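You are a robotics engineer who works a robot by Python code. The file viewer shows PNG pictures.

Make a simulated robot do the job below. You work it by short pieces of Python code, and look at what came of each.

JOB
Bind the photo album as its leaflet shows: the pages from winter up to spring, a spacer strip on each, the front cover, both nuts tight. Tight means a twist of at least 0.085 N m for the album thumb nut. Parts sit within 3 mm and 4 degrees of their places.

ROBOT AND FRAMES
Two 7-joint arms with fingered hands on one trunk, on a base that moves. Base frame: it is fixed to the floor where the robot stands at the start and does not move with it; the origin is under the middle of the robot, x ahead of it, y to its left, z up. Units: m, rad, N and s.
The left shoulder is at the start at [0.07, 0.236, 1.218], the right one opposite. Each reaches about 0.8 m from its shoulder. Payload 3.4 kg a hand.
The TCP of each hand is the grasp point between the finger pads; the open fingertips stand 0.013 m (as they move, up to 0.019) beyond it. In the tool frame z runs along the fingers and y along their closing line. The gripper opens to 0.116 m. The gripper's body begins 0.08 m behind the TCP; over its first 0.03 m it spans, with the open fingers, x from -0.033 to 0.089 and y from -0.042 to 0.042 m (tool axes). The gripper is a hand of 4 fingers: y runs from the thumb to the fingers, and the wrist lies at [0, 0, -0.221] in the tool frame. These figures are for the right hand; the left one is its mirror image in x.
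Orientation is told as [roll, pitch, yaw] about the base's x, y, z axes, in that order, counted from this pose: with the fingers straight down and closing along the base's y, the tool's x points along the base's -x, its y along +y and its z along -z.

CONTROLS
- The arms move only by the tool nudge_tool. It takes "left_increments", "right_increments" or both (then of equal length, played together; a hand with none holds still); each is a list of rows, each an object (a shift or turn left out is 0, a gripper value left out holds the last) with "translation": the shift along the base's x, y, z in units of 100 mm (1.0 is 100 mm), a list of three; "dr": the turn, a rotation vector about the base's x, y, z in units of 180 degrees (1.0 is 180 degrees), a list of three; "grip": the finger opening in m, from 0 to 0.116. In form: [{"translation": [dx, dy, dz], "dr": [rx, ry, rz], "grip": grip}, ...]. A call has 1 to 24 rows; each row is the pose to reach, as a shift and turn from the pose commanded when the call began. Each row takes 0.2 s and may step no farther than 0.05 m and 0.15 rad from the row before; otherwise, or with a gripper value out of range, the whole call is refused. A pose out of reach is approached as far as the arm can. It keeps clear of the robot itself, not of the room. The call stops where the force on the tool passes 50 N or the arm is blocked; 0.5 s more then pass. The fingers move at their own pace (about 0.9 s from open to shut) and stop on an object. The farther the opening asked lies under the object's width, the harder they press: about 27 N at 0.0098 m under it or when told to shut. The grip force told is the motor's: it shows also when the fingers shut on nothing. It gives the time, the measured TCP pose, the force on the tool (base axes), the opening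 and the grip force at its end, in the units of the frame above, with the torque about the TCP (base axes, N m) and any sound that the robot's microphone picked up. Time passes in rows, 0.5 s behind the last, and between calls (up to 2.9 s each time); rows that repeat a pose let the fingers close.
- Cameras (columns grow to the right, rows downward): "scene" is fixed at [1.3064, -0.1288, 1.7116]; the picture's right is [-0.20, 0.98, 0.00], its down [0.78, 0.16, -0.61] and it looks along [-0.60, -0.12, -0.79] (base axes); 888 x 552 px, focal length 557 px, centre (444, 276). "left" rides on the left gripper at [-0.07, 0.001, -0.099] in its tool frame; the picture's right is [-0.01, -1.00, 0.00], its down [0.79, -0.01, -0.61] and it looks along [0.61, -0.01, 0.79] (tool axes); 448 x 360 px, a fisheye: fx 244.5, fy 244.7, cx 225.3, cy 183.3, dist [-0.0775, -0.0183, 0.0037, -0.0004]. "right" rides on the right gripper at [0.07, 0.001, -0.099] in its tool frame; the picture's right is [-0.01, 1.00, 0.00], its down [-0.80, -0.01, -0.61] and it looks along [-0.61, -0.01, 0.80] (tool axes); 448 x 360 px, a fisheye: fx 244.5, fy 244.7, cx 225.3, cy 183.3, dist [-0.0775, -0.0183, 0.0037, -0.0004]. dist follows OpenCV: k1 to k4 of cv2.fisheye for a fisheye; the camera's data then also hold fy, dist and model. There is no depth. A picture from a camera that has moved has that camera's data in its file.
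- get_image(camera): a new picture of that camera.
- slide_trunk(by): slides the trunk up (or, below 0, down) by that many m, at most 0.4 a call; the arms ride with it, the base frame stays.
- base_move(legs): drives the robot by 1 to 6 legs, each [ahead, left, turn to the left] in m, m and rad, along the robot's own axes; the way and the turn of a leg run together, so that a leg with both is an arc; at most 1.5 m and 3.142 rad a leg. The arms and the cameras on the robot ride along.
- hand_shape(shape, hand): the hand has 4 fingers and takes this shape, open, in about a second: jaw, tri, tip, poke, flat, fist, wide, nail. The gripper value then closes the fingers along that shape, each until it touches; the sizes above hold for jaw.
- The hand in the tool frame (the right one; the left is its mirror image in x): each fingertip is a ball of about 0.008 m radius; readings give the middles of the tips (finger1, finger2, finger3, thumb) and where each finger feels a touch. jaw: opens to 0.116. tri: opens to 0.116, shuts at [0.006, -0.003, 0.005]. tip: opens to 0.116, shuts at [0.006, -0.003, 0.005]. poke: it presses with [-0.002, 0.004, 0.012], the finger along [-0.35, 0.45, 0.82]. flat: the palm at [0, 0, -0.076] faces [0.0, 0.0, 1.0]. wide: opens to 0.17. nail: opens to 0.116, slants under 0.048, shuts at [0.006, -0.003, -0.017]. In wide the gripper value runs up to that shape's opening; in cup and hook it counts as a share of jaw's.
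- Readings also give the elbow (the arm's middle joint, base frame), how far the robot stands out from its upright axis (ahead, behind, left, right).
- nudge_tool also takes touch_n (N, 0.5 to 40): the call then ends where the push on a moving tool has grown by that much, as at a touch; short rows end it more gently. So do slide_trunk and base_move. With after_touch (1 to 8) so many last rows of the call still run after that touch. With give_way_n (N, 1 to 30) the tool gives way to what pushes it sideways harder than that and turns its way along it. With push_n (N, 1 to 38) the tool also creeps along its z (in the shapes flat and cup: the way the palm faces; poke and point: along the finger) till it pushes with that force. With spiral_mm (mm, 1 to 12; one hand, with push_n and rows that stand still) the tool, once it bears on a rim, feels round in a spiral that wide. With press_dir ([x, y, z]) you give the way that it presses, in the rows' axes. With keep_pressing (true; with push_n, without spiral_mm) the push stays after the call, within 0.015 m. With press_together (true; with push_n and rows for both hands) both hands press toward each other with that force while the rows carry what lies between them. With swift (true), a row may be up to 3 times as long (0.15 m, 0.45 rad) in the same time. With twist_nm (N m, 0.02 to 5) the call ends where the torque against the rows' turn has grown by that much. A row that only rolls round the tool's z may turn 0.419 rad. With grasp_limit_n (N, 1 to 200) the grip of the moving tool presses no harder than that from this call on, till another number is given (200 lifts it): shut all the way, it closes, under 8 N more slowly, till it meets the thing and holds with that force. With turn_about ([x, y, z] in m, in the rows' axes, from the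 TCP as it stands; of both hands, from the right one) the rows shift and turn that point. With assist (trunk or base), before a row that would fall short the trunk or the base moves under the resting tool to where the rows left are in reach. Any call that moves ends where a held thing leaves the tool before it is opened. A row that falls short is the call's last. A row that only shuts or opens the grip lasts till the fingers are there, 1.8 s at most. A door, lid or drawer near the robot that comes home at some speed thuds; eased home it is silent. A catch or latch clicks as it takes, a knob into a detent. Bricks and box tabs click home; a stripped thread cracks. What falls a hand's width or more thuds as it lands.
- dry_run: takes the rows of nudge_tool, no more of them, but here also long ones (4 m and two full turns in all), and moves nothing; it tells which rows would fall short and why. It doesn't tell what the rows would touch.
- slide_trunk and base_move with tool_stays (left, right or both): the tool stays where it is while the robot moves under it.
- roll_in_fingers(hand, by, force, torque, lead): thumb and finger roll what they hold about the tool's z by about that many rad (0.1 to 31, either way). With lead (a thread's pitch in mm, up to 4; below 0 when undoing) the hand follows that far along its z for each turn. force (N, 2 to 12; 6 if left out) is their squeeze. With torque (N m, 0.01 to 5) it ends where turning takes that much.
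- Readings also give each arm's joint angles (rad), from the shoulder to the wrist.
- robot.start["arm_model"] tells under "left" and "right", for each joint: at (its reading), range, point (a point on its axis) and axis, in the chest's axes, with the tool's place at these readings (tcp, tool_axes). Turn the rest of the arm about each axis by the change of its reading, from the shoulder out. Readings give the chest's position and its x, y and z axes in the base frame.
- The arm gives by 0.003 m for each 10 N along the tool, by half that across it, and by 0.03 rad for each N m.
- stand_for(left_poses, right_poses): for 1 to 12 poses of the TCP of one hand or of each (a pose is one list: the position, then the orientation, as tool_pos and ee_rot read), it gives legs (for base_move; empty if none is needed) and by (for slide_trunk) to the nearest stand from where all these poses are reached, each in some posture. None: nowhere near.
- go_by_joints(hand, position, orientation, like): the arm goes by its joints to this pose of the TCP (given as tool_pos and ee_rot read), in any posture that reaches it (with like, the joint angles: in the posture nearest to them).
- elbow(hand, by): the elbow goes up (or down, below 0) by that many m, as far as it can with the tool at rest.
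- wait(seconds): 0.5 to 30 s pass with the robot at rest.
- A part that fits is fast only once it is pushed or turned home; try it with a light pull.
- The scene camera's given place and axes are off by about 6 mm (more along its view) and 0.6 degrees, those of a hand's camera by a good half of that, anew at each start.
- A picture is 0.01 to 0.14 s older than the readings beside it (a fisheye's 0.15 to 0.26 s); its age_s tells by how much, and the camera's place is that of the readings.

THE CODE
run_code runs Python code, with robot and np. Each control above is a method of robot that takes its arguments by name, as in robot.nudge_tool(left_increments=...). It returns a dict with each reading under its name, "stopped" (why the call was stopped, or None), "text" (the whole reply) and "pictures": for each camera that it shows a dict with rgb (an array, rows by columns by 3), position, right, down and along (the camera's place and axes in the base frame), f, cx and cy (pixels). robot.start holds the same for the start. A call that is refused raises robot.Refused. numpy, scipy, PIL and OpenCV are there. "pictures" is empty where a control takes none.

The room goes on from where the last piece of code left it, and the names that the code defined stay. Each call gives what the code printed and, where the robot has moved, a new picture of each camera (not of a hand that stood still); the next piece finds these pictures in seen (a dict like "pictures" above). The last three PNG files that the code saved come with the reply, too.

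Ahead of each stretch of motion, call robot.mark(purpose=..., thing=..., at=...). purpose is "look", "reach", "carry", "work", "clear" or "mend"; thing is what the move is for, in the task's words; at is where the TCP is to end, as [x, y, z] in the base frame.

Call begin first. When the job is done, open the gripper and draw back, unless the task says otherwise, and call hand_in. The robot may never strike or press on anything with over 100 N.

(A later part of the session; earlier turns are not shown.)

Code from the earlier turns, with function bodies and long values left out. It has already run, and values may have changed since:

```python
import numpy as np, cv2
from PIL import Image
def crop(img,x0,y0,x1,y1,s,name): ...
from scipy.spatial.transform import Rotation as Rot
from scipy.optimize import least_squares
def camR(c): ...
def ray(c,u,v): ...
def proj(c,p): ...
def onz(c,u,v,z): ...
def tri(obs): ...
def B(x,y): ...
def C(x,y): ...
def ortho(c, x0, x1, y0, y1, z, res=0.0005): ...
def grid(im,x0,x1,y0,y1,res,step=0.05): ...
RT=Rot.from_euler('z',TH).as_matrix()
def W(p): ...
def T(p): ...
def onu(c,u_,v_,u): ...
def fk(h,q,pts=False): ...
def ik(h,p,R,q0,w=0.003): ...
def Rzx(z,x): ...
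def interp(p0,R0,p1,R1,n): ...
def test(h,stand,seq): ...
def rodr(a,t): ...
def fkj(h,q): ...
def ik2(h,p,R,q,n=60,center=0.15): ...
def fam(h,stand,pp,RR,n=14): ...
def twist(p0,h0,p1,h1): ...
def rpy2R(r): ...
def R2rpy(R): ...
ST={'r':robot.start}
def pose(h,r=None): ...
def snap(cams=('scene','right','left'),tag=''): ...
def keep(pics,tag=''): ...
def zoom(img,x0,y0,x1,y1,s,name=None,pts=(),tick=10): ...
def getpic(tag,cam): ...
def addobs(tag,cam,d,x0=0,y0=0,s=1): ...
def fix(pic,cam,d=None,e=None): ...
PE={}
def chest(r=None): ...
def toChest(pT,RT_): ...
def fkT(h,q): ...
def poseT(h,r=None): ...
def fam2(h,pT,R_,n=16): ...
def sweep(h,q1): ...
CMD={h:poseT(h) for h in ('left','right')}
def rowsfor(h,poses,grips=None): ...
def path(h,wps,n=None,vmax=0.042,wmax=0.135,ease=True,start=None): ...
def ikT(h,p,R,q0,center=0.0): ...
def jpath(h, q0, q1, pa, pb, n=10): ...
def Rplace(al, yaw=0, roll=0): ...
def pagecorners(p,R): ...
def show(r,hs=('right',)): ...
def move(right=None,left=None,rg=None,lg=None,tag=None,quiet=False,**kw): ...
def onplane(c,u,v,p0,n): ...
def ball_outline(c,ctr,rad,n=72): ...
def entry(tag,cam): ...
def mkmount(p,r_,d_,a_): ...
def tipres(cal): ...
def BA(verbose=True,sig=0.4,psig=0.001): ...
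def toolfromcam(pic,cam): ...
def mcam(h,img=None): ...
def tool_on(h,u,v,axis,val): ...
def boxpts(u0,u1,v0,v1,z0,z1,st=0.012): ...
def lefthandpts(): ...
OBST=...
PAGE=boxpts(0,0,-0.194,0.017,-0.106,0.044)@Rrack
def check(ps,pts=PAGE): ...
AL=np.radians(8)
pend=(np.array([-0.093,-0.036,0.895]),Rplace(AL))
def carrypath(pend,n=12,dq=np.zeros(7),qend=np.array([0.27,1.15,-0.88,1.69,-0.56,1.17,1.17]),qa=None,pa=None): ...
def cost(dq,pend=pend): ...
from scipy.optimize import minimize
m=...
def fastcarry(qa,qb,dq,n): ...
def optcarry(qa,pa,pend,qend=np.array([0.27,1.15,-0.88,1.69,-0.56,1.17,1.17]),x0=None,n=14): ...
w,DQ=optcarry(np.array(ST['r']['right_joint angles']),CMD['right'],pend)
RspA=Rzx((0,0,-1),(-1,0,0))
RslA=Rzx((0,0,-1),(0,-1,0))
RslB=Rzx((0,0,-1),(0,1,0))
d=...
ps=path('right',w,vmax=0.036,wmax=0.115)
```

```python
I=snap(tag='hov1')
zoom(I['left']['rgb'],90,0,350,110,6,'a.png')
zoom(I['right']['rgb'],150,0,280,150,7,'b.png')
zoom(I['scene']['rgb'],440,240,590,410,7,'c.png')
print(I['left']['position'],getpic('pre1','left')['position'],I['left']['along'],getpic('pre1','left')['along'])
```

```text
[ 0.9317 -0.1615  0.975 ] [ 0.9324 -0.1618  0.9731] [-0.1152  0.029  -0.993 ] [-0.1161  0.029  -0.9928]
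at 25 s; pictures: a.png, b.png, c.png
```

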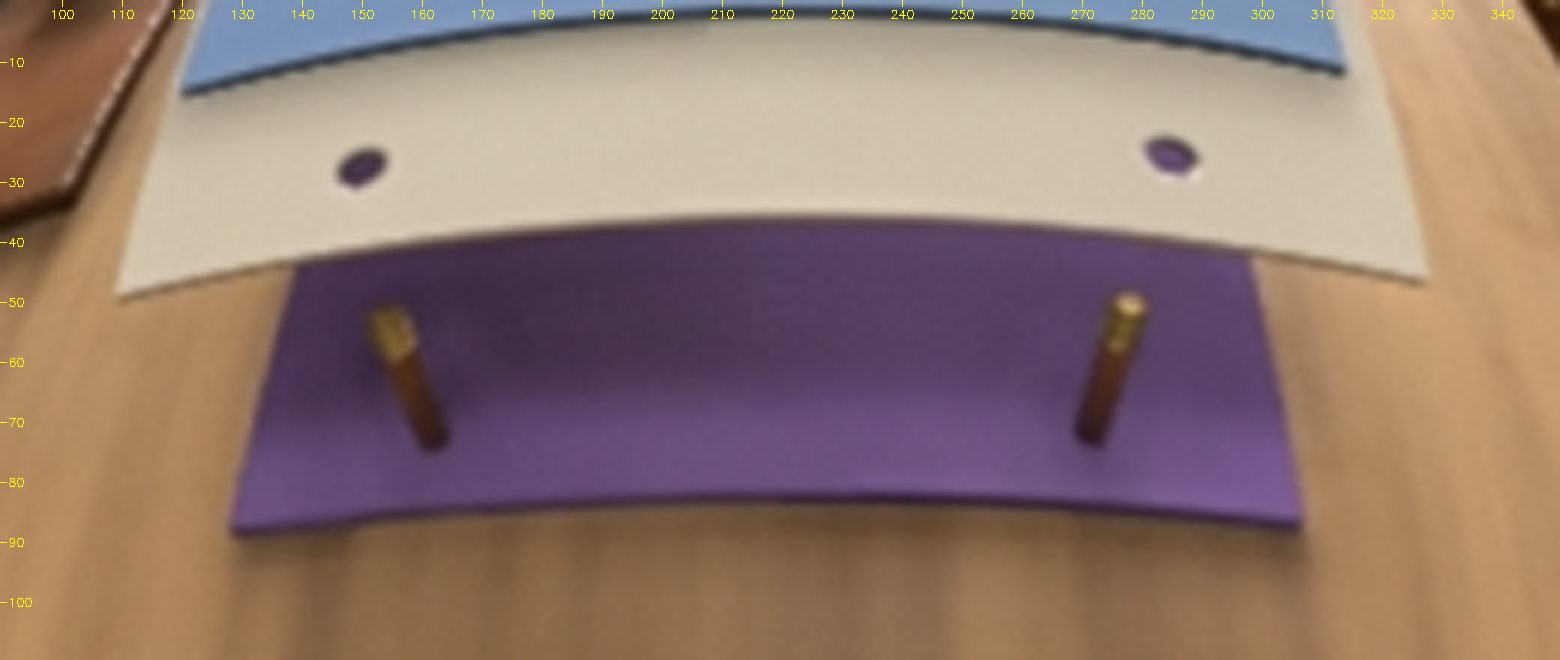

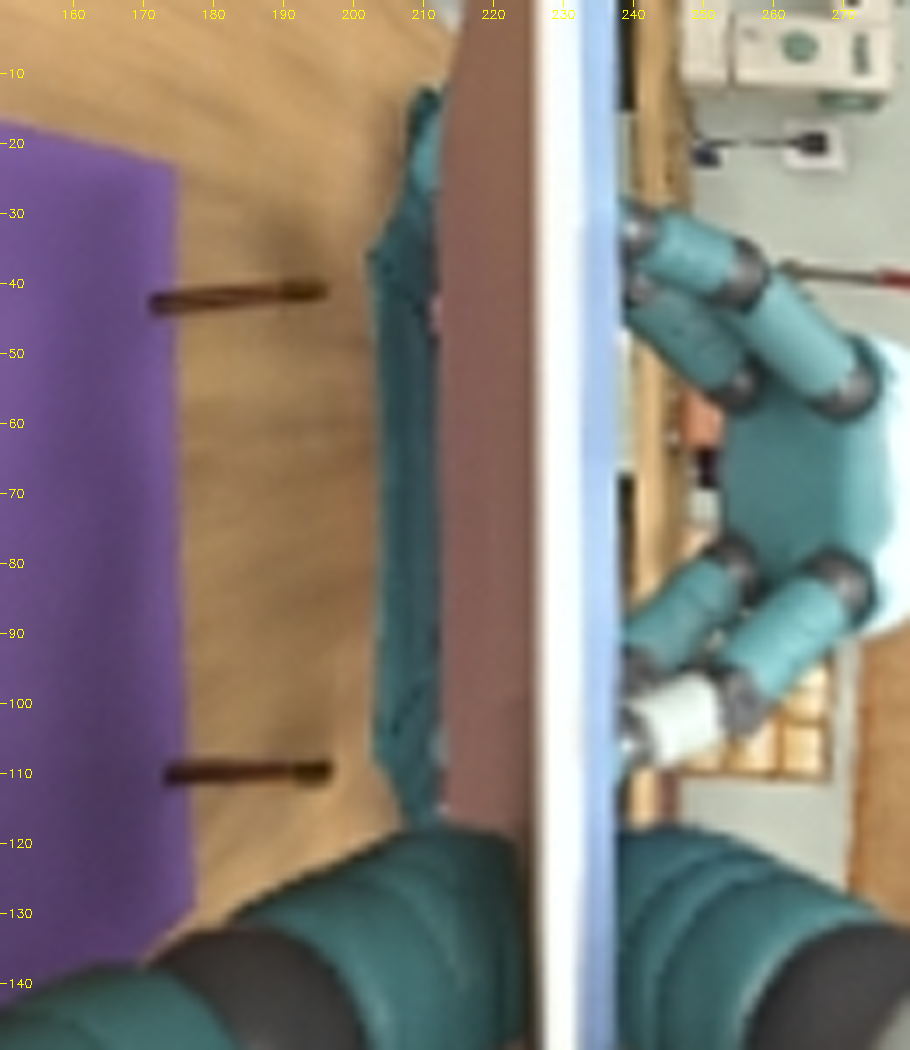

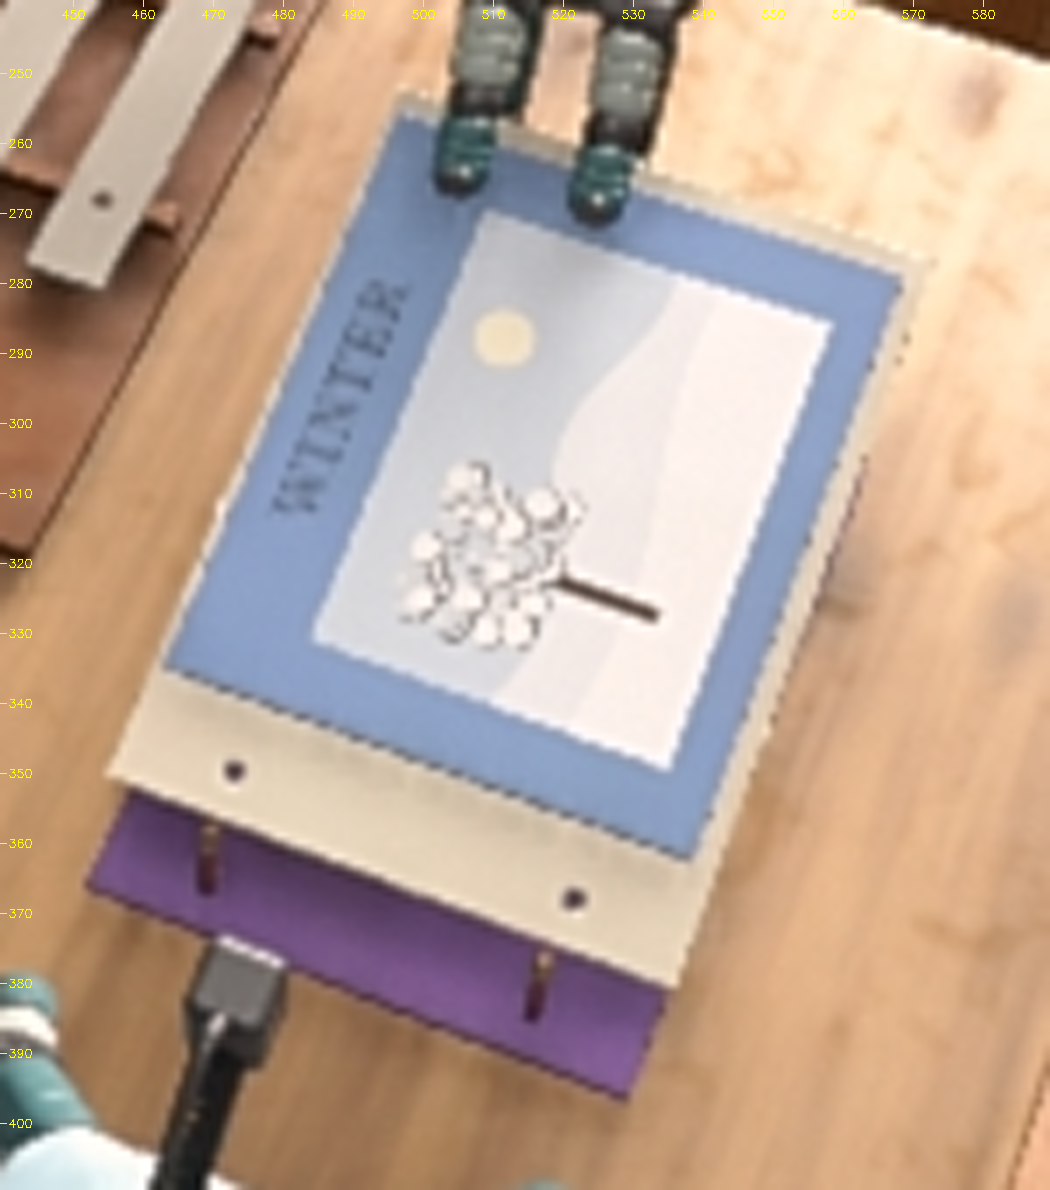

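```python
def blob(img,u,v,rad=7,ch=None,it=3):
    # centre of a spot that differs from its plain surround
    f=img.astype(float); f=f.mean(2) if ch is None else f@np.array(ch)
    for _ in range(it):
        x0,y0=int(round(u))-rad-2,max(0,int(round(v))-rad-2); sub=f[y0:int(round(v))+rad+3,x0:x0+2*rad+5]
        s=6; big=cv2.resize(sub,None,fx=s,fy=s,interpolation=cv2.INTER_CUBIC)
        Y,X=np.mgrid[:big.shape[0],:big.shape[1]]; X=x0+(X+.5)/s-.5; Y=y0+(Y+.5)/s-.5; d=np.hypot(X-u,Y-v)
        bg=np.median(big[(d>rad-1)&(d<rad+0.5)]); fg=np.median(big[d<1.5]); a=(big-bg)/(fg-bg)
        m=((a>0.5)&(d<rad)).astype(np.uint8); n,lab=cv2.connectedComponents(m); k=lab.ravel()[np.argmin(d)]
        if k==0: k=1+np.argmax([(lab==j).sum() for j in range(1,n)])
        m=lab==k; u,v=X[m].mean(),Y[m].mean()
    ev=np.linalg.eigvalsh(np.cov(X[m],Y[m]))
    return np.array([u,v]),4*np.sqrt(ev)
L=I['left']; h1,a1=blob(L['rgb'],150,27.5); h2,a2=blob(L['rgb'],285,25.7); print(h1,a1,h2,a2)
Lr=getpic('pre1','left')
Image.fromarray(np.hstack([zoom(im['rgb'],x0,42,x0+24,80,16,tick=2) for im in(Lr,L) for x0 in (146,262)])).save('a.png')
```

```text
[149.8586  27.4273] [5.58   8.6063] [284.7613  25.2762] [5.8721 8.9796]
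at 25 s; pictures: a.png
```

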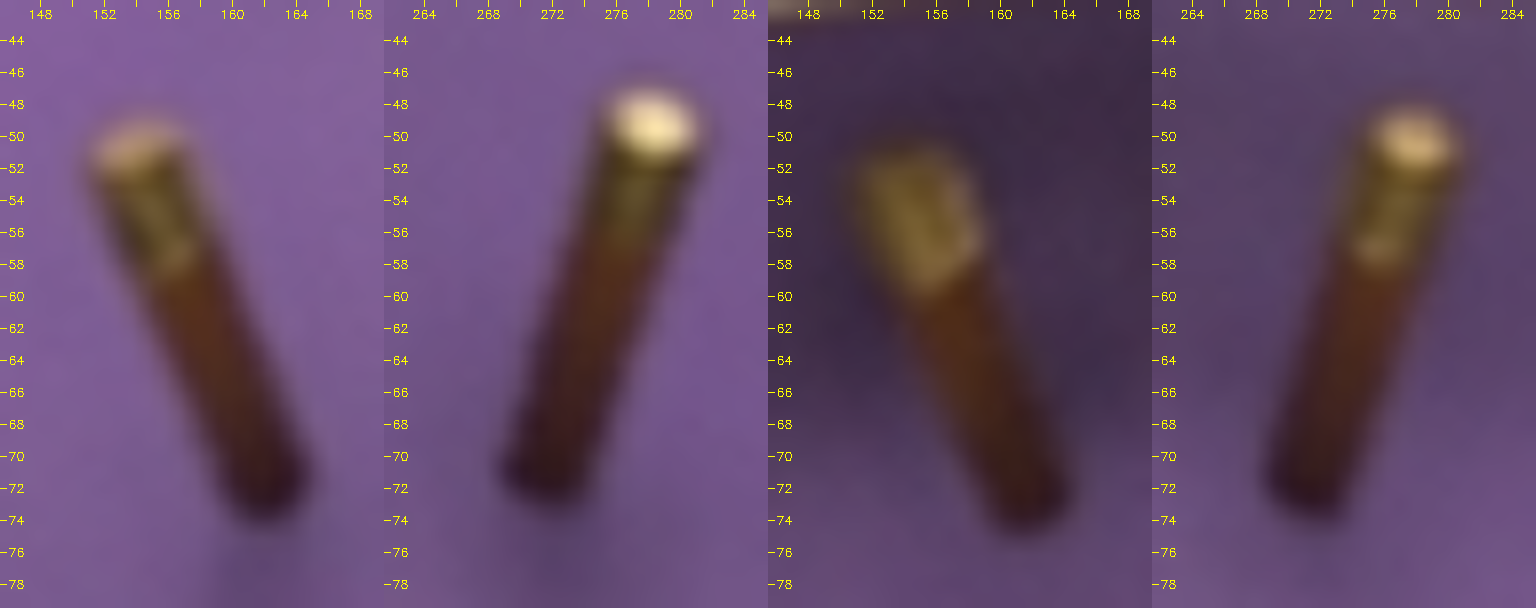

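```python
Image.fromarray(np.hstack([zoom(L['rgb'],x0,16,x0+24,46,24,tick=2) for x0 in (138,273)])).save('a.png')
def camT(pic,cam,e=None):
    c=fix(pic,cam,e=e); c['position']=T(c['position'])
    for k in('right','down','along'): c[k]=RT.T@c[k]
    return c
CL=camT(Lr,'left',PE[('pre1','left')])   # reference pose of the watching camera, table frame
def cylmask(c,x0,y0,x1,y1,u,v,z0,z1,rad,s=6):
    an=np.linspace(0,2*np.pi,48); pts=np.vstack([np.c_[u+rad*np.cos(an),v+rad*np.sin(an),np.full(48,z)] for z in np.linspace(z0,z1,3)])
    q=(proj(c,pts)-[x0,y0]+.5)*s-.5; hull=cv2.convexHull(np.int32(np.round(q*256)))
    m=np.zeros(((y1-y0)*s,(x1-x0)*s),np.uint8); cv2.fillConvexPoly(m,hull,255,cv2.LINE_AA,8); return m/255.
def fitpost(img,c,x0,y0,x1,y1,p0):
    f=img[y0:y1,x0:x1].astype(float); t=(f[...,2]-f[...,1])/(f[...,2]+f[...,1]+20)
    def res(x):
        m=cylmask(c,x0,y0,x1,y1,x[0]/1e3,x[1]/1e3,0.802,x[2]/1e3,x[3]/1e3); m=cv2.resize(cv2.GaussianBlur(m,(0,0),6*x[4]),(x1-x0,y1-y0),interpolation=cv2.INTER_AREA)
        Y=np.mgrid[:m.shape[0],:m.shape[1]][0]/30.
        col=[]
        A=np.stack([1-m,(1-m)*Y,m,m*Y,m*Y*Y,m*Y**3],-1).reshape(-1,6); b=f[...,2].ravel()-f[...,1].ravel()
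        return A@np.linalg.lstsq(A,b,rcond=None)[0]-b
    s=least_squares(res,p0,diff_step=None,x_scale=1,jac=lambda x:np.stack([(res(x+e*0.06)-res(x-e*0.06))/0.12 for e in np.eye(5)],1),max_nfev=30); return s.x,np.sqrt(np.mean(s.fun**2))
p1,e1=fitpost(Lr['rgb'],CL,146,43,170,78,[90.4,-50,833,2,1.]); p2,e2=fitpost(Lr['rgb'],CL,263,42,286,77,[90.2,39.6,833,2,1.])
print(p1,e1,p2,e2,np.linalg.norm(p1[:2]-p2[:2]))
print(proj(CL,p1[:3]/1e3),proj(CL,p2[:3]/1e3))
for z in (0.832,0.833,0.834): 
    a,b=onz(CL,154.2,50.9,z),onz(CL,278.1,49.2,z); print(a,b,np.linalg.norm(a-b))
a,b=onz(CL,162.0,71.7,0.802),onz(CL,271.6,70.7,0.802); print(a,b,np.linalg.norm(a-b))
```

```text
[ 91.3308 -49.8215 833.3902   2.0153   1.4211] 1.9638957162137358 [ 91.1358  39.2322 834.0187   1.9636   1.3259] 2.307816411695611 89.05384015211456
[153.899   51.5478] [278.473   49.5522]
[ 0.0895 -0.0502  0.832 ] [0.0891 0.0396 0.832 ] 0.08979251643266968
[ 0.0904 -0.0499  0.833 ] [0.09   0.0393 0.833 ] 0.08913013333017765
[ 0.0912 -0.0495  0.834 ] [0.0908 0.039  0.834 ] 0.08846775022768563
[ 0.0901 -0.0506  0.802 ] [0.0897 0.0396 0.802 ] 0.09020014051767096
at 25 s; pictures: a.png
```

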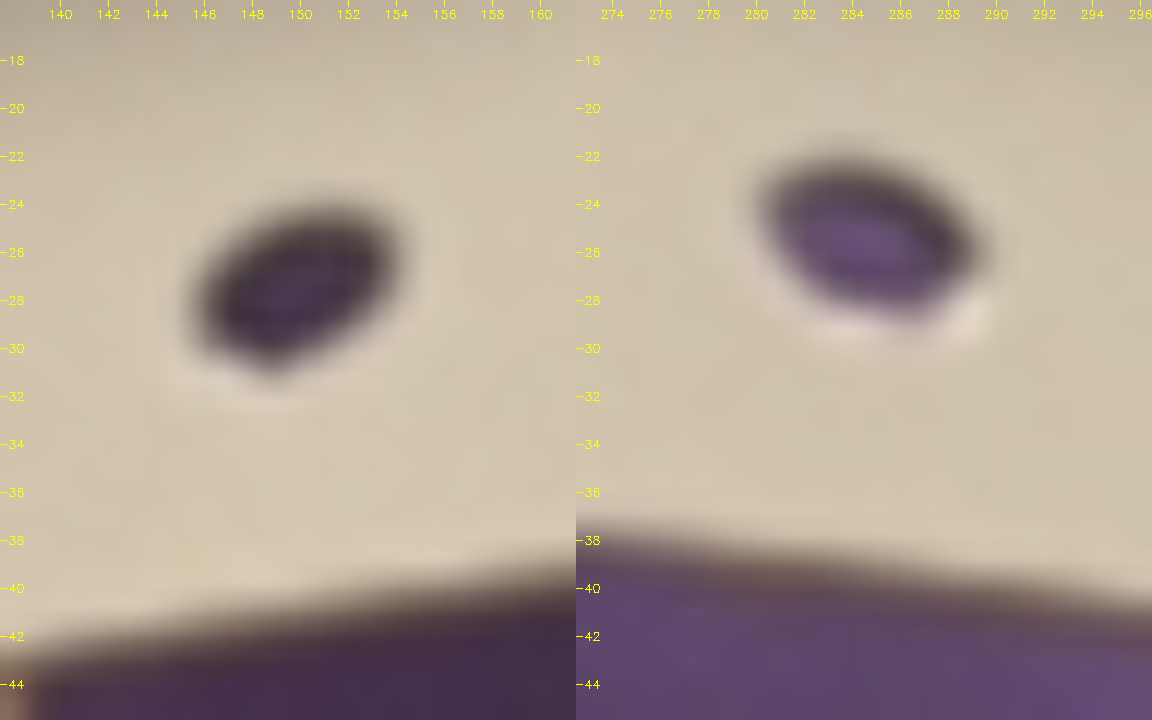

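```python
def level_pair(c,a,b,D=0.09,droll=0.):
    from scipy.optimize import brentq
    z=brentq(lambda z:np.linalg.norm(onz(c,*a,z-droll/2)-onz(c,*b,z+droll/2))-D,0.7,0.93)
    return onz(c,*a,z-droll/2),onz(c,*b,z+droll/2)
def reg(ref,img,box):
    x0,y0,x1,y1=box
    def pre(a):
        g=np.log(a.astype(np.float32)+12); g=cv2.GaussianBlur(g,(0,0),0.8)-cv2.GaussianBlur(g,(0,0),4); return g
    A=pre(ref)[y0:y1,x0:x1]; Bq=pre(img); Y,X=np.mgrid[y0:y1,x0:x1].astype(np.float32)
    from scipy.ndimage import map_coordinates,spline_filter
    Bs=[spline_filter(Bq[...,k]) for k in range(3)]
    def res(x):
        o=np.stack([map_coordinates(Bs[k],[Y+x[1],X+x[0]],prefilter=False) for k in range(3)],-1); return (o*x[2]-A).ravel()
    s=least_squares(res,[0.01,0.01,1.],loss='soft_l1',f_scale=0.02); return s.x[:2]
print([reg(Lr['rgb'],L['rgb'],b) for b in((120,62,175,95),(260,62,315,95),(0,20,95,90))])
TIP0=np.array([[154.05,51.2],[278.3,49.4]])
def offsets(c,tips,holes,droll=0.,dz=None):
    t1,t2=level_pair(c,*tips); 
    if dz is None: a,b=level_pair(c,*holes,droll=droll)
    else: a,b=onz(c,*holes[0],t1[2]+dz-droll/2),onz(c,*holes[1],t1[2]+dz+droll/2)
    d=(a+b)/2-(t1+t2)/2; yaw=-np.arctan2((b-a)[0],(b-a)[1])+np.arctan2((t2-t1)[0],(t2-t1)[1])
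    print('tips',t1,t2,'\nholes-tips mm',((a-t1)*1e3).round(2),((b-t2)*1e3).round(2),'mid',(d*1e3).round(2),'yaw',round(yaw,4))
    return d,yaw,(a+b)/2
sh=np.array([-0.4,0.8])
d,yaw,hm=offsets(CL,TIP0,np.array([h1,h2])-sh)
CR=camT(I['right'],'right')
for uv,pe_ in (((196.4,41.0),(212.2,41)),((197.1,109.8),(212.5,110))):
    o,dd=ray(CR,*uv); a=o+dd*(0.09-o[0])/dd[0]; o,dd=ray(CR,*pe_); b=o+dd*(0.099-o[0])/dd[0]; print(a,b,b[2]+0.010*np.tan(0.22)-a[2])
print(toolfromcam(I['right'],'right')[0],CMD['right'][0])
```

```text
[array([-0.3948,  0.8617]), array([-0.4162,  0.7176]), array([-0.3003,  0.4517])]
tips [ 0.0898 -0.0503  0.832 ] [0.0893 0.0397 0.832 ] 
holes-tips mm [-5.99  1.47 23.28] [-6.25  1.47 23.28] mid [-6.12  1.47 23.28] yaw 0.0029
[0.09   0.0432 0.8312] [0.099  0.0428 0.8485] 0.019522089101653428
[ 0.09   -0.0462  0.8305] [ 0.099  -0.0483  0.8481] 0.01981535887454522
[-0.0917 -0.0367  0.8934] [-0.093 -0.036  0.895]
at 25 s; pictures: none, as the robot has not moved
```

```python
def about(pose_,pivot,shift=(0,0,0),rv=(0,0,0)):
    p,R=pose_; dR=Rot.from_rotvec(rv).as_matrix(); return pivot+np.array(shift)+dR@(p-pivot),dR@R
HT=(hm-np.array([-0.0922,-0.0362,0.8942]))@CMD['right'][1]   # hole middle in the tool frame
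print(HT)
def holemid(): return CMD['right'][0]+CMD['right'][1]@HT
tg=about(CMD['right'],holemid(),(0.0062,-0.00147,-0.018),(0,-np.radians(3),-0.0029)); print(tg[0])
r=move(right=path('right',[tg],n=4))
I=snap(tag='hov1b'); L=I['left']
zoom(L['rgb'],110,10,330,100,7,'a.png'); zoom(I['right']['rgb'],170,0,280,150,7,'b.png')
```

```text
[ 0.0071 -0.0141  0.1821]
[-0.0887 -0.037   0.8678]
t 25.7 stopped None
right pos [-0.0868 -0.0356  0.8681] err mm [1.9 1.4 0.3] rot err [-0.0025  0.0021  0.0013] F [-0.2  0.8 -0.5] M [-0.03   0.086  0.01 ] w 0.0015 gf 27.0 
   q [0.04, 0.906, -0.565, 1.496, -0.716, 1.382, 1.14] elbow [-0.366  0.195  1.037] chest z 1.2168
  * right_touch [[0.0187, 0.002, 0.0038], [-0.0191, 0.0033, 0.0049], [-0.0186, -0.0018, 0.0041], [0.0193, -0.0021, 0.0045]]
  * right joints allow a turn about the tool's z of [2.094, -4.363]
at 26 s; pictures: scene, right, a.png, b.png
```

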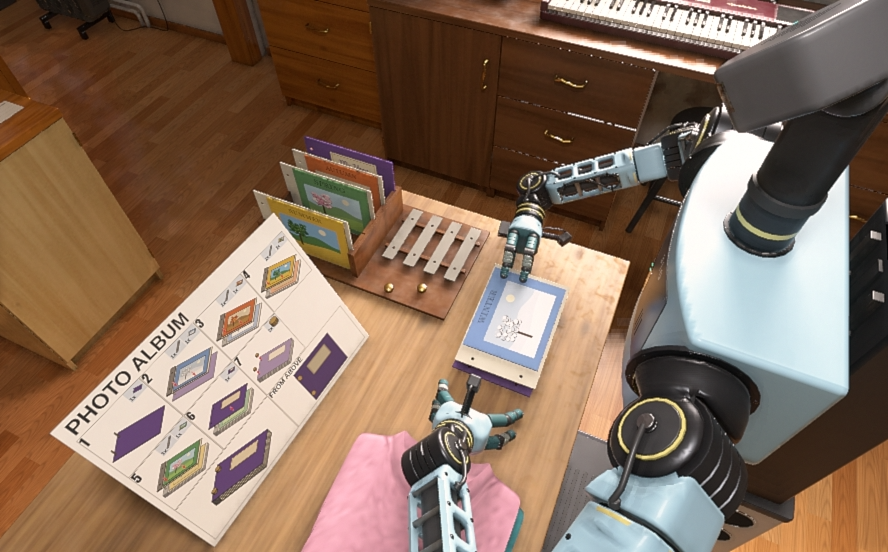

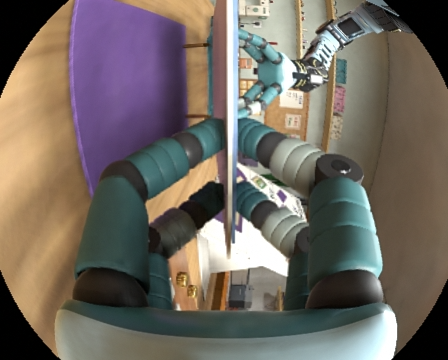

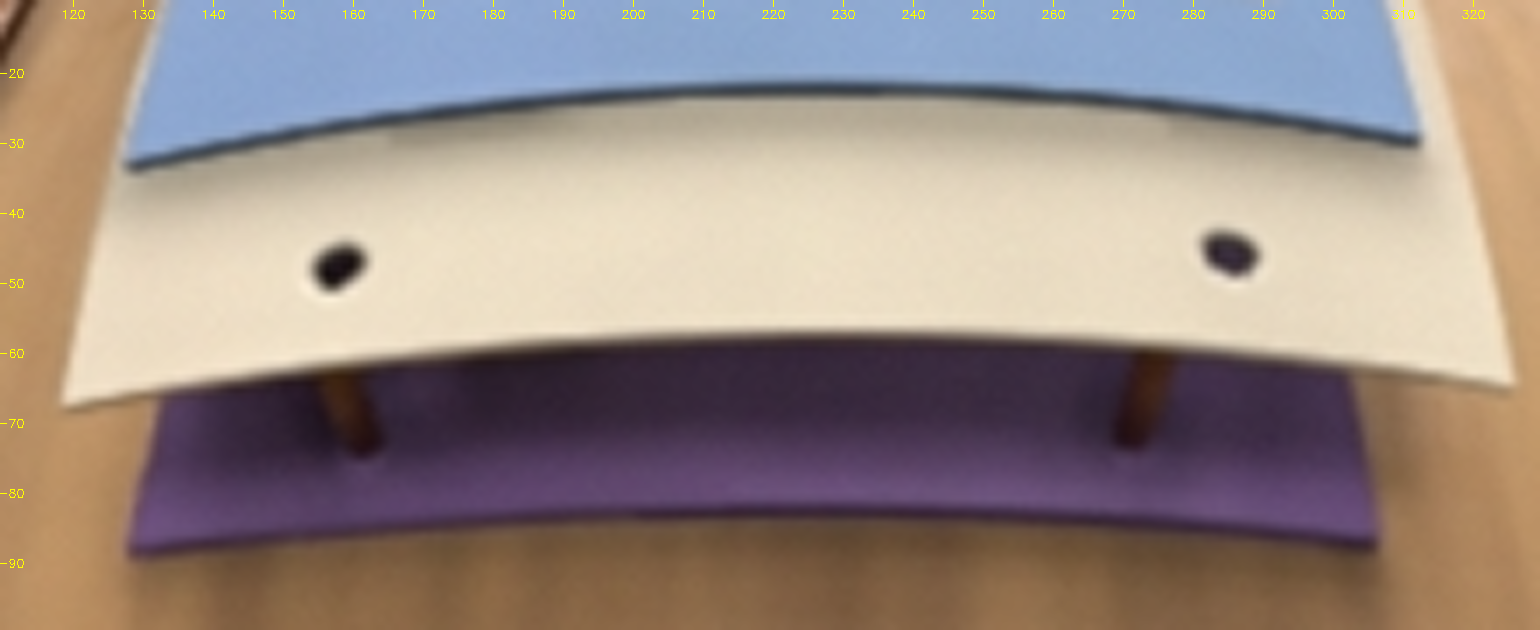

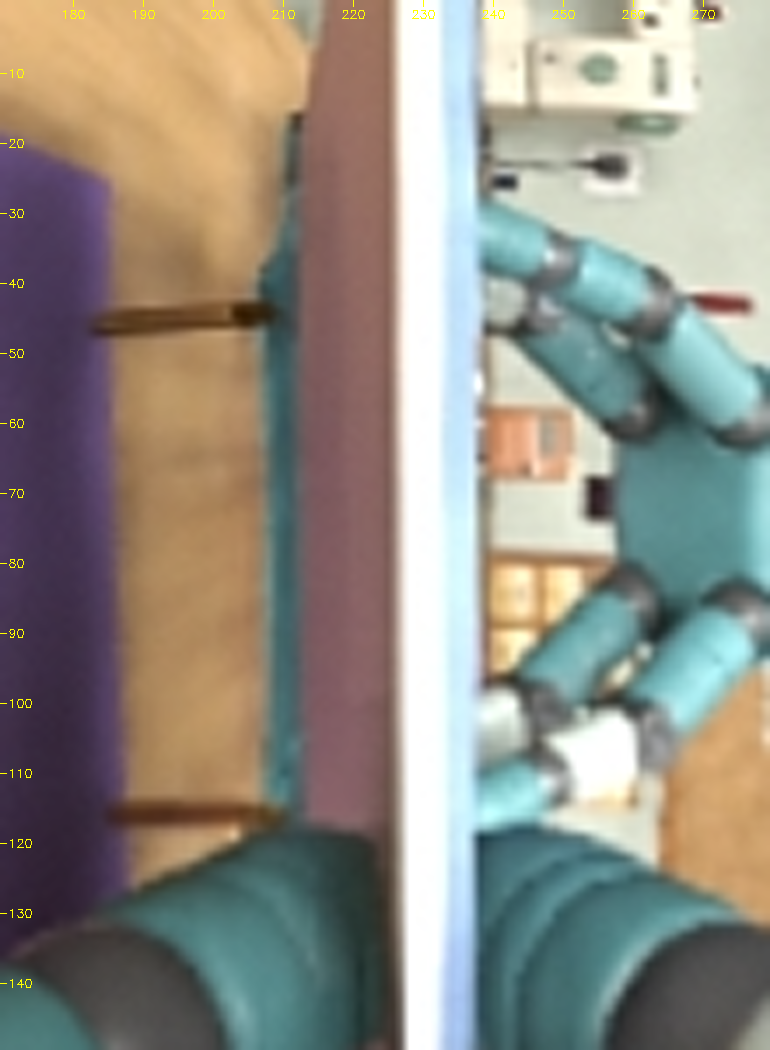

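```python
REF=dict(img=Lr['rgb'],tips=TIP0,boxes=((122,68,175,95),(260,68,315,95)))
def holes_now(L,guess,rad=7,ch=None):
    hs=[blob(L['rgb'],*g_,rad=rad,ch=ch) for g_ in guess]
    sh=np.array([reg(REF['img'],L['rgb'],b) for b in REF['boxes']]); print('holes',[h[0].round(2) for h in hs],[h[1].round(1) for h in hs],'shift',sh.round(2).tolist())
    return np.array([h[0] for h in hs]),sh.mean(0)
H,sh=holes_now(L,[(158,47.7),(285.2,45.7)])
d,yaw,hm=offsets(CL,TIP0,H-sh)
print(toolfromcam(I['right'],'right'),CMD['right'])
for k in('hov1','hov1b'):
    p,R=toolfromcam(getpic(k,'right'),'right'); print(p+R@HT)
```

```text
holes [array([157.93,  47.63]), array([285.27,  45.74])] [array([5.4, 7.6]), array([5.7, 8. ])] shift [[-0.38, 0.98], [-0.55, 0.74]]
tips [ 0.0898 -0.0503  0.832 ] [0.0893 0.0397 0.832 ] 
holes-tips mm [0.47 4.65 5.4 ] [-1.07  4.63  5.4 ] mid [-0.3   4.64  5.4 ] yaw 0.0171
(array([-0.0872, -0.0362,  0.8674]), array([[-0.135 ,  0.0903,  0.9867],
       [ 0.9908,  0.0013,  0.1355],
       [ 0.011 ,  0.9959, -0.0896]])) (array([-0.0887, -0.037 ,  0.8678]), array([[-0.1358,  0.0872,  0.9869],
       [ 0.9907, -0.0003,  0.1363],
       [ 0.0122,  0.9962, -0.0863]]))
[ 0.0841 -0.0057  0.8543]
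[ 0.0903 -0.0045  0.8371]
at 26 s; pictures: none, as the robot has not moved
```

```python
Image.fromarray(np.vstack([np.hstack([zoom(getpic(k,'right')['rgb'],205,y0,245,y0+50,10,tick=5) for k in('lift1','hov1','hov1b')]) for y0 in(0,220)])).save('a.png')
L2=robot.get_image(camera='left')['pictures']['left']; holes_now(L2,H)
for k in('hov1','hov1b'):
    q=entry(k,'right')['r']['right_joint angles'] if 'right_joint angles' in entry(k,'right')['r'] else None
for q in ([0.005, 1.009, -0.522, 1.635, -0.698, 1.316, 1.215],[0.04, 0.906, -0.565, 1.496, -0.716, 1.382, 1.14]):
    p,R,_=fkT('right',q); print(p,p+R@HT,R[:,0])
cs=lambda k:camT(getpic(k,'scene'),'scene')
Image.fromarray(np.hstack([zoom(getpic(k,'scene')['rgb'],480,240,570,310,9) for k in('hov1','hov1b')])).save('b.png')
```

```text
holes [array([157.95,  47.63]), array([285.27,  45.74])] [array([5.4, 7.6]), array([5.7, 8. ])] shift [[-0.4, 0.99], [-0.56, 0.73]]
[-0.091  -0.033   0.8965] [ 0.0847 -0.0019  0.8568] [-0.1316  0.9912  0.0145]
[-0.0861 -0.033   0.8699] [ 0.0913 -0.0012  0.8394] [-0.1365  0.9906  0.0074]
at 26 s; pictures: a.png, b.png
```

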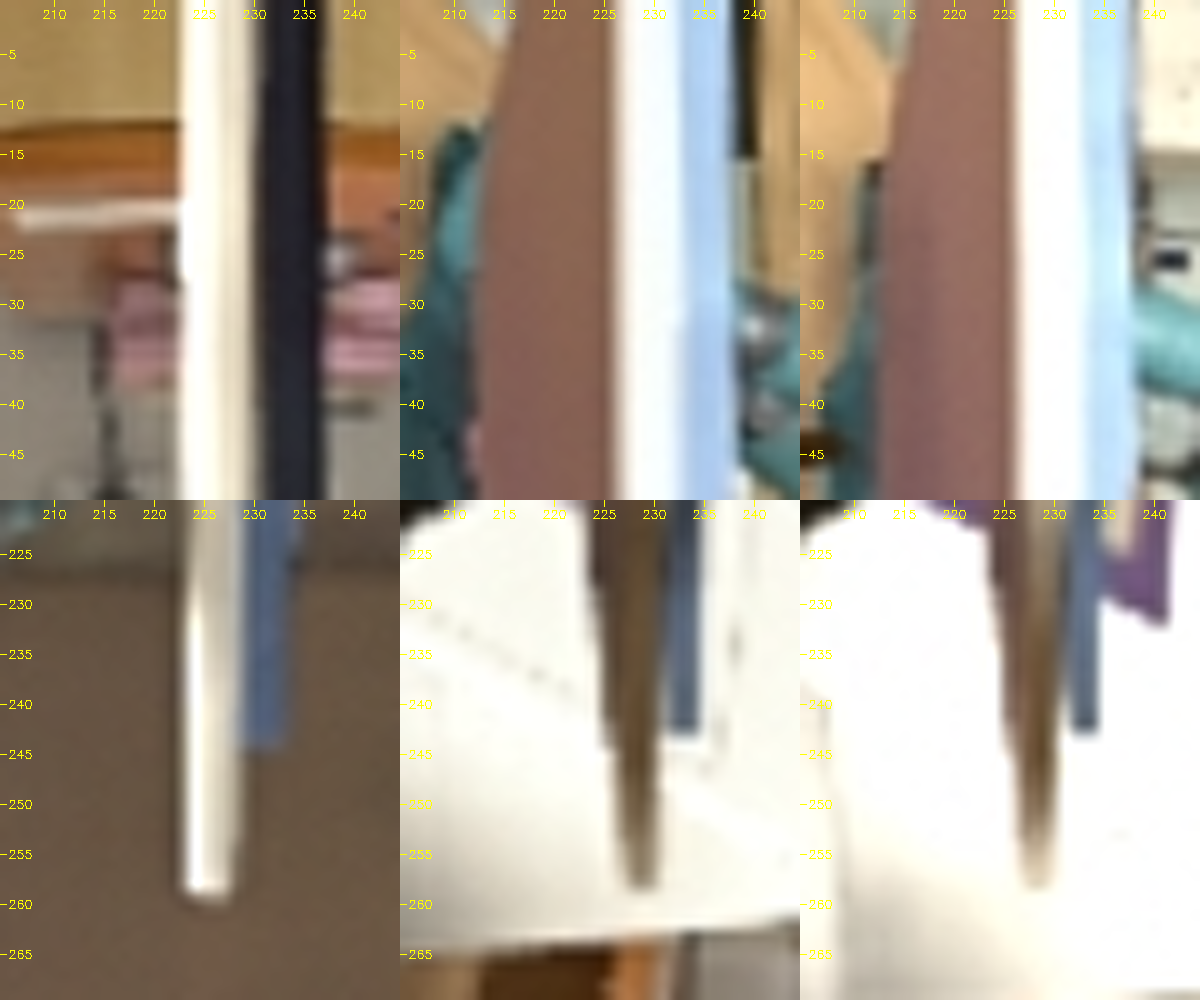

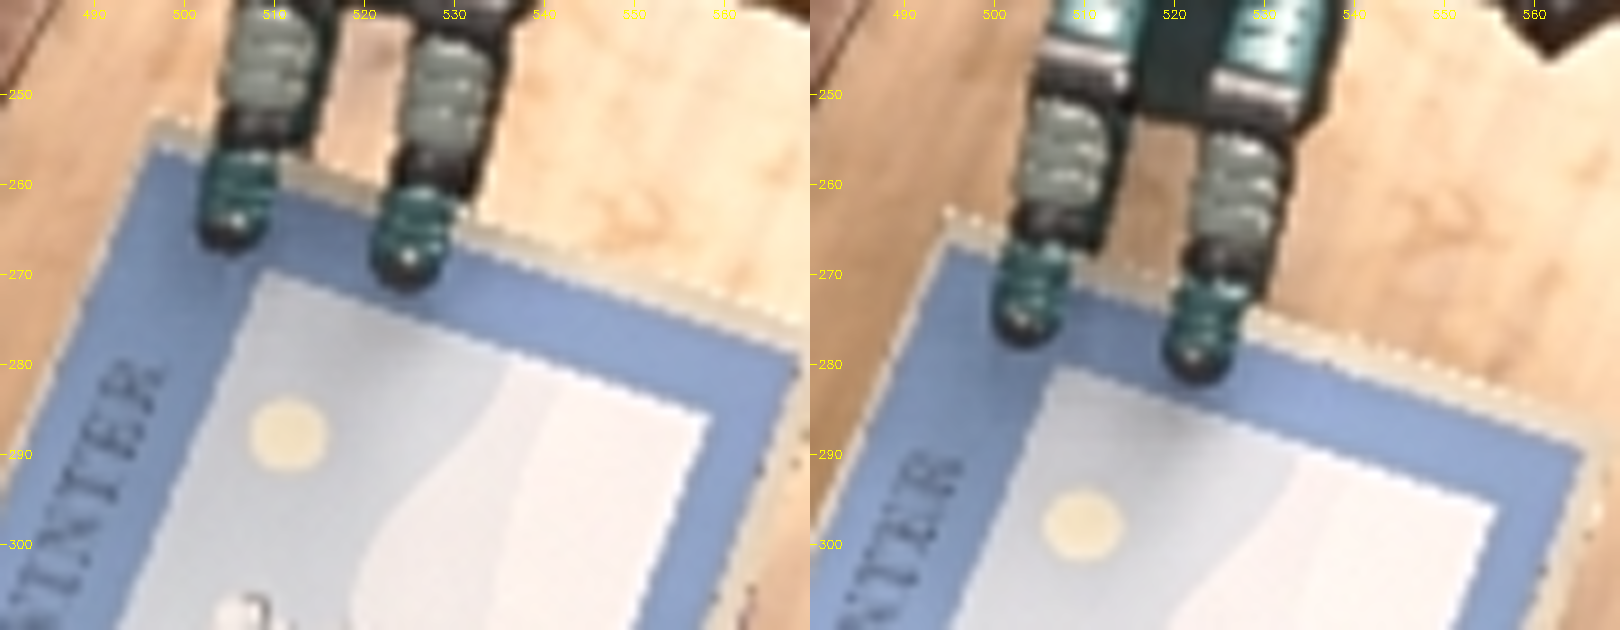

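```python
def look(tag,guess=None,rad=7,ch=None,droll=0.,dz=None):
    global I,L,H
    I=snap(('left','right'),tag=tag); L=I['left']
    a=zoom(L['rgb'],110,25,330,100,7); b=np.hstack([zoom(L['rgb'],int(x)-13,36,int(x)+13,66,20,tick=2) for x in REF['tips'][:,0]])
    c=np.rot90(zoom(I['right']['rgb'],180,25,230,125,5)); 
    canvas=np.zeros((a.shape[0]+b.shape[0],1540,3),np.uint8); canvas[:a.shape[0],:a.shape[1]]=a; canvas[a.shape[0]:,:b.shape[1]]=b; canvas[a.shape[0]:a.shape[0]+c.shape[0],1040:1040+c.shape[1]]=c
    Image.fromarray(canvas).save('a.png')
    try:
        H,sh=holes_now(L,REF['tips']+[0,-2] if guess is None else guess,rad,ch)
        return offsets(CL,REF['tips'],H-sh,droll,dz)
    except Exception as e: print('no measure',e)
t1=about(CMD['right'],holemid(),(0.0003,-0.0046,-0.0005),(-0.005,0,-0.011)); t2=(t1[0]+[0,0,-0.0012],t1[1])
r=move(right=[path('right',[t1],n=2)[0],t1,t2])
d,yaw,hm=look('hov1c')
```

```text
t 26.5 stopped None
right pos [-0.0882 -0.0378  0.8674] err mm [0.5 1.6 1.2] rot err [0.0011 0.0049 0.0043] F [-0.6  0.2 -0.5] M [-0.008  0.08   0.02 ] w 0.0015 gf 26.9 
   q [0.042, 0.902, -0.565, 1.489, -0.717, 1.375, 1.14] elbow [-0.362  0.197  1.036] chest z 1.2168
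  * right_touch [[0.0195, 0.0029, 0.0042], [-0.0191, 0.0027, 0.0038], [-0.0199, -0.0017, 0.0042], [0.0187, -0.0014, 0.0044]]
  * right joints allow a turn about the tool's z of [2.094, -4.363]
holes [array([154.04,  50.49]), array([280.37,  48.46])] [array([5.2, 7.4]), array([5.2, 8.1])] shift [[-0.56, 1.4], [-0.76, 0.87]]
tips [ 0.0898 -0.0503  0.832 ] [0.0893 0.0397 0.832 ] 
holes-tips mm [0.83 1.41 3.21] [0.22 1.4  3.21] mid [0.53 1.4  3.21] yaw 0.0068
at 27 s; pictures: scene, a.png
```

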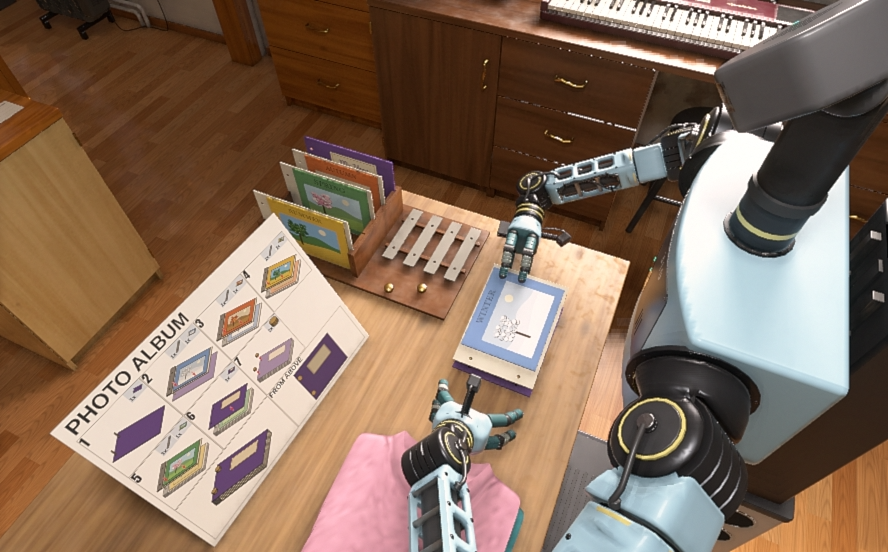

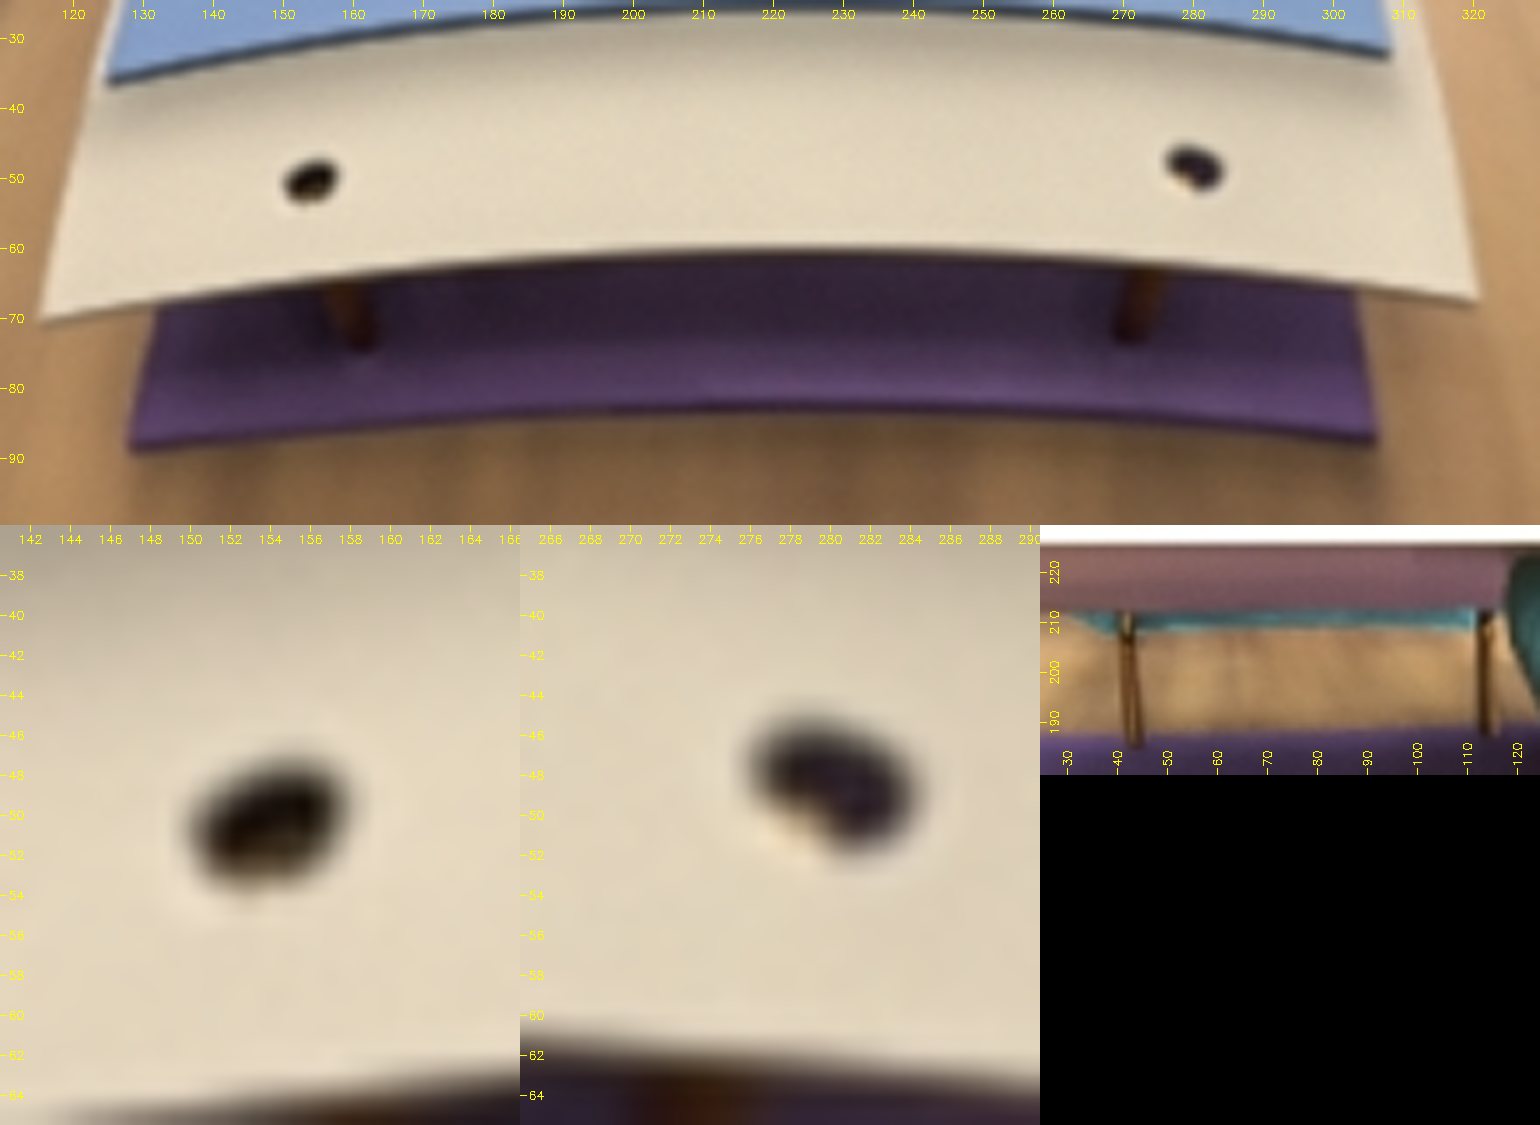

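```python
t1=about(CMD['right'],holemid(),(-0.0004,-0.0013,0),(0,0,-0.003))
r=move(right=[t1]+[(t1[0]+[0,0,-z],t1[1]) for z in(0.0012,0.003,0.005)])
look('hov1d',guess=REF['tips']+[0,1])
```

```text
t 27.7 stopped None
right pos [-0.0885 -0.0387  0.8623] err mm [0.8 1.5 1.1] rot err [ 0.     -0.0023  0.0002] F [-0.7  0.9 -0.9] M [-0.022  0.005  0.01 ] w 0.0015 gf 26.9 
   q [0.044, 0.887, -0.569, 1.464, -0.717, 1.382, 1.122] elbow [-0.361  0.192  1.035] chest z 1.2168
  * right_touch [[0.019, 0.0027, 0.0037], [-0.0195, 0.0029, 0.0042], [-0.0189, -0.0023, 0.0041], [0.0197, -0.0017, 0.0044]]
  * right joints allow a turn about the tool's z of [2.094, -4.363]
holes [array([151.29,  51.25]), array([276.68,  48.79])] [array([5.5, 7.7]), array([6.9, 9.3])] shift [[-0.51, 1.47], [-0.59, 1.0]]
tips [ 0.0898 -0.0503  0.832 ] [0.0893 0.0397 0.832 ] 
holes-tips mm [ 0.22 -1.17  2.13] [-0.01 -1.17  2.13] mid [ 0.1  -1.17  2.13] yaw 0.0026
at 28 s; pictures: scene, right, a.png
```

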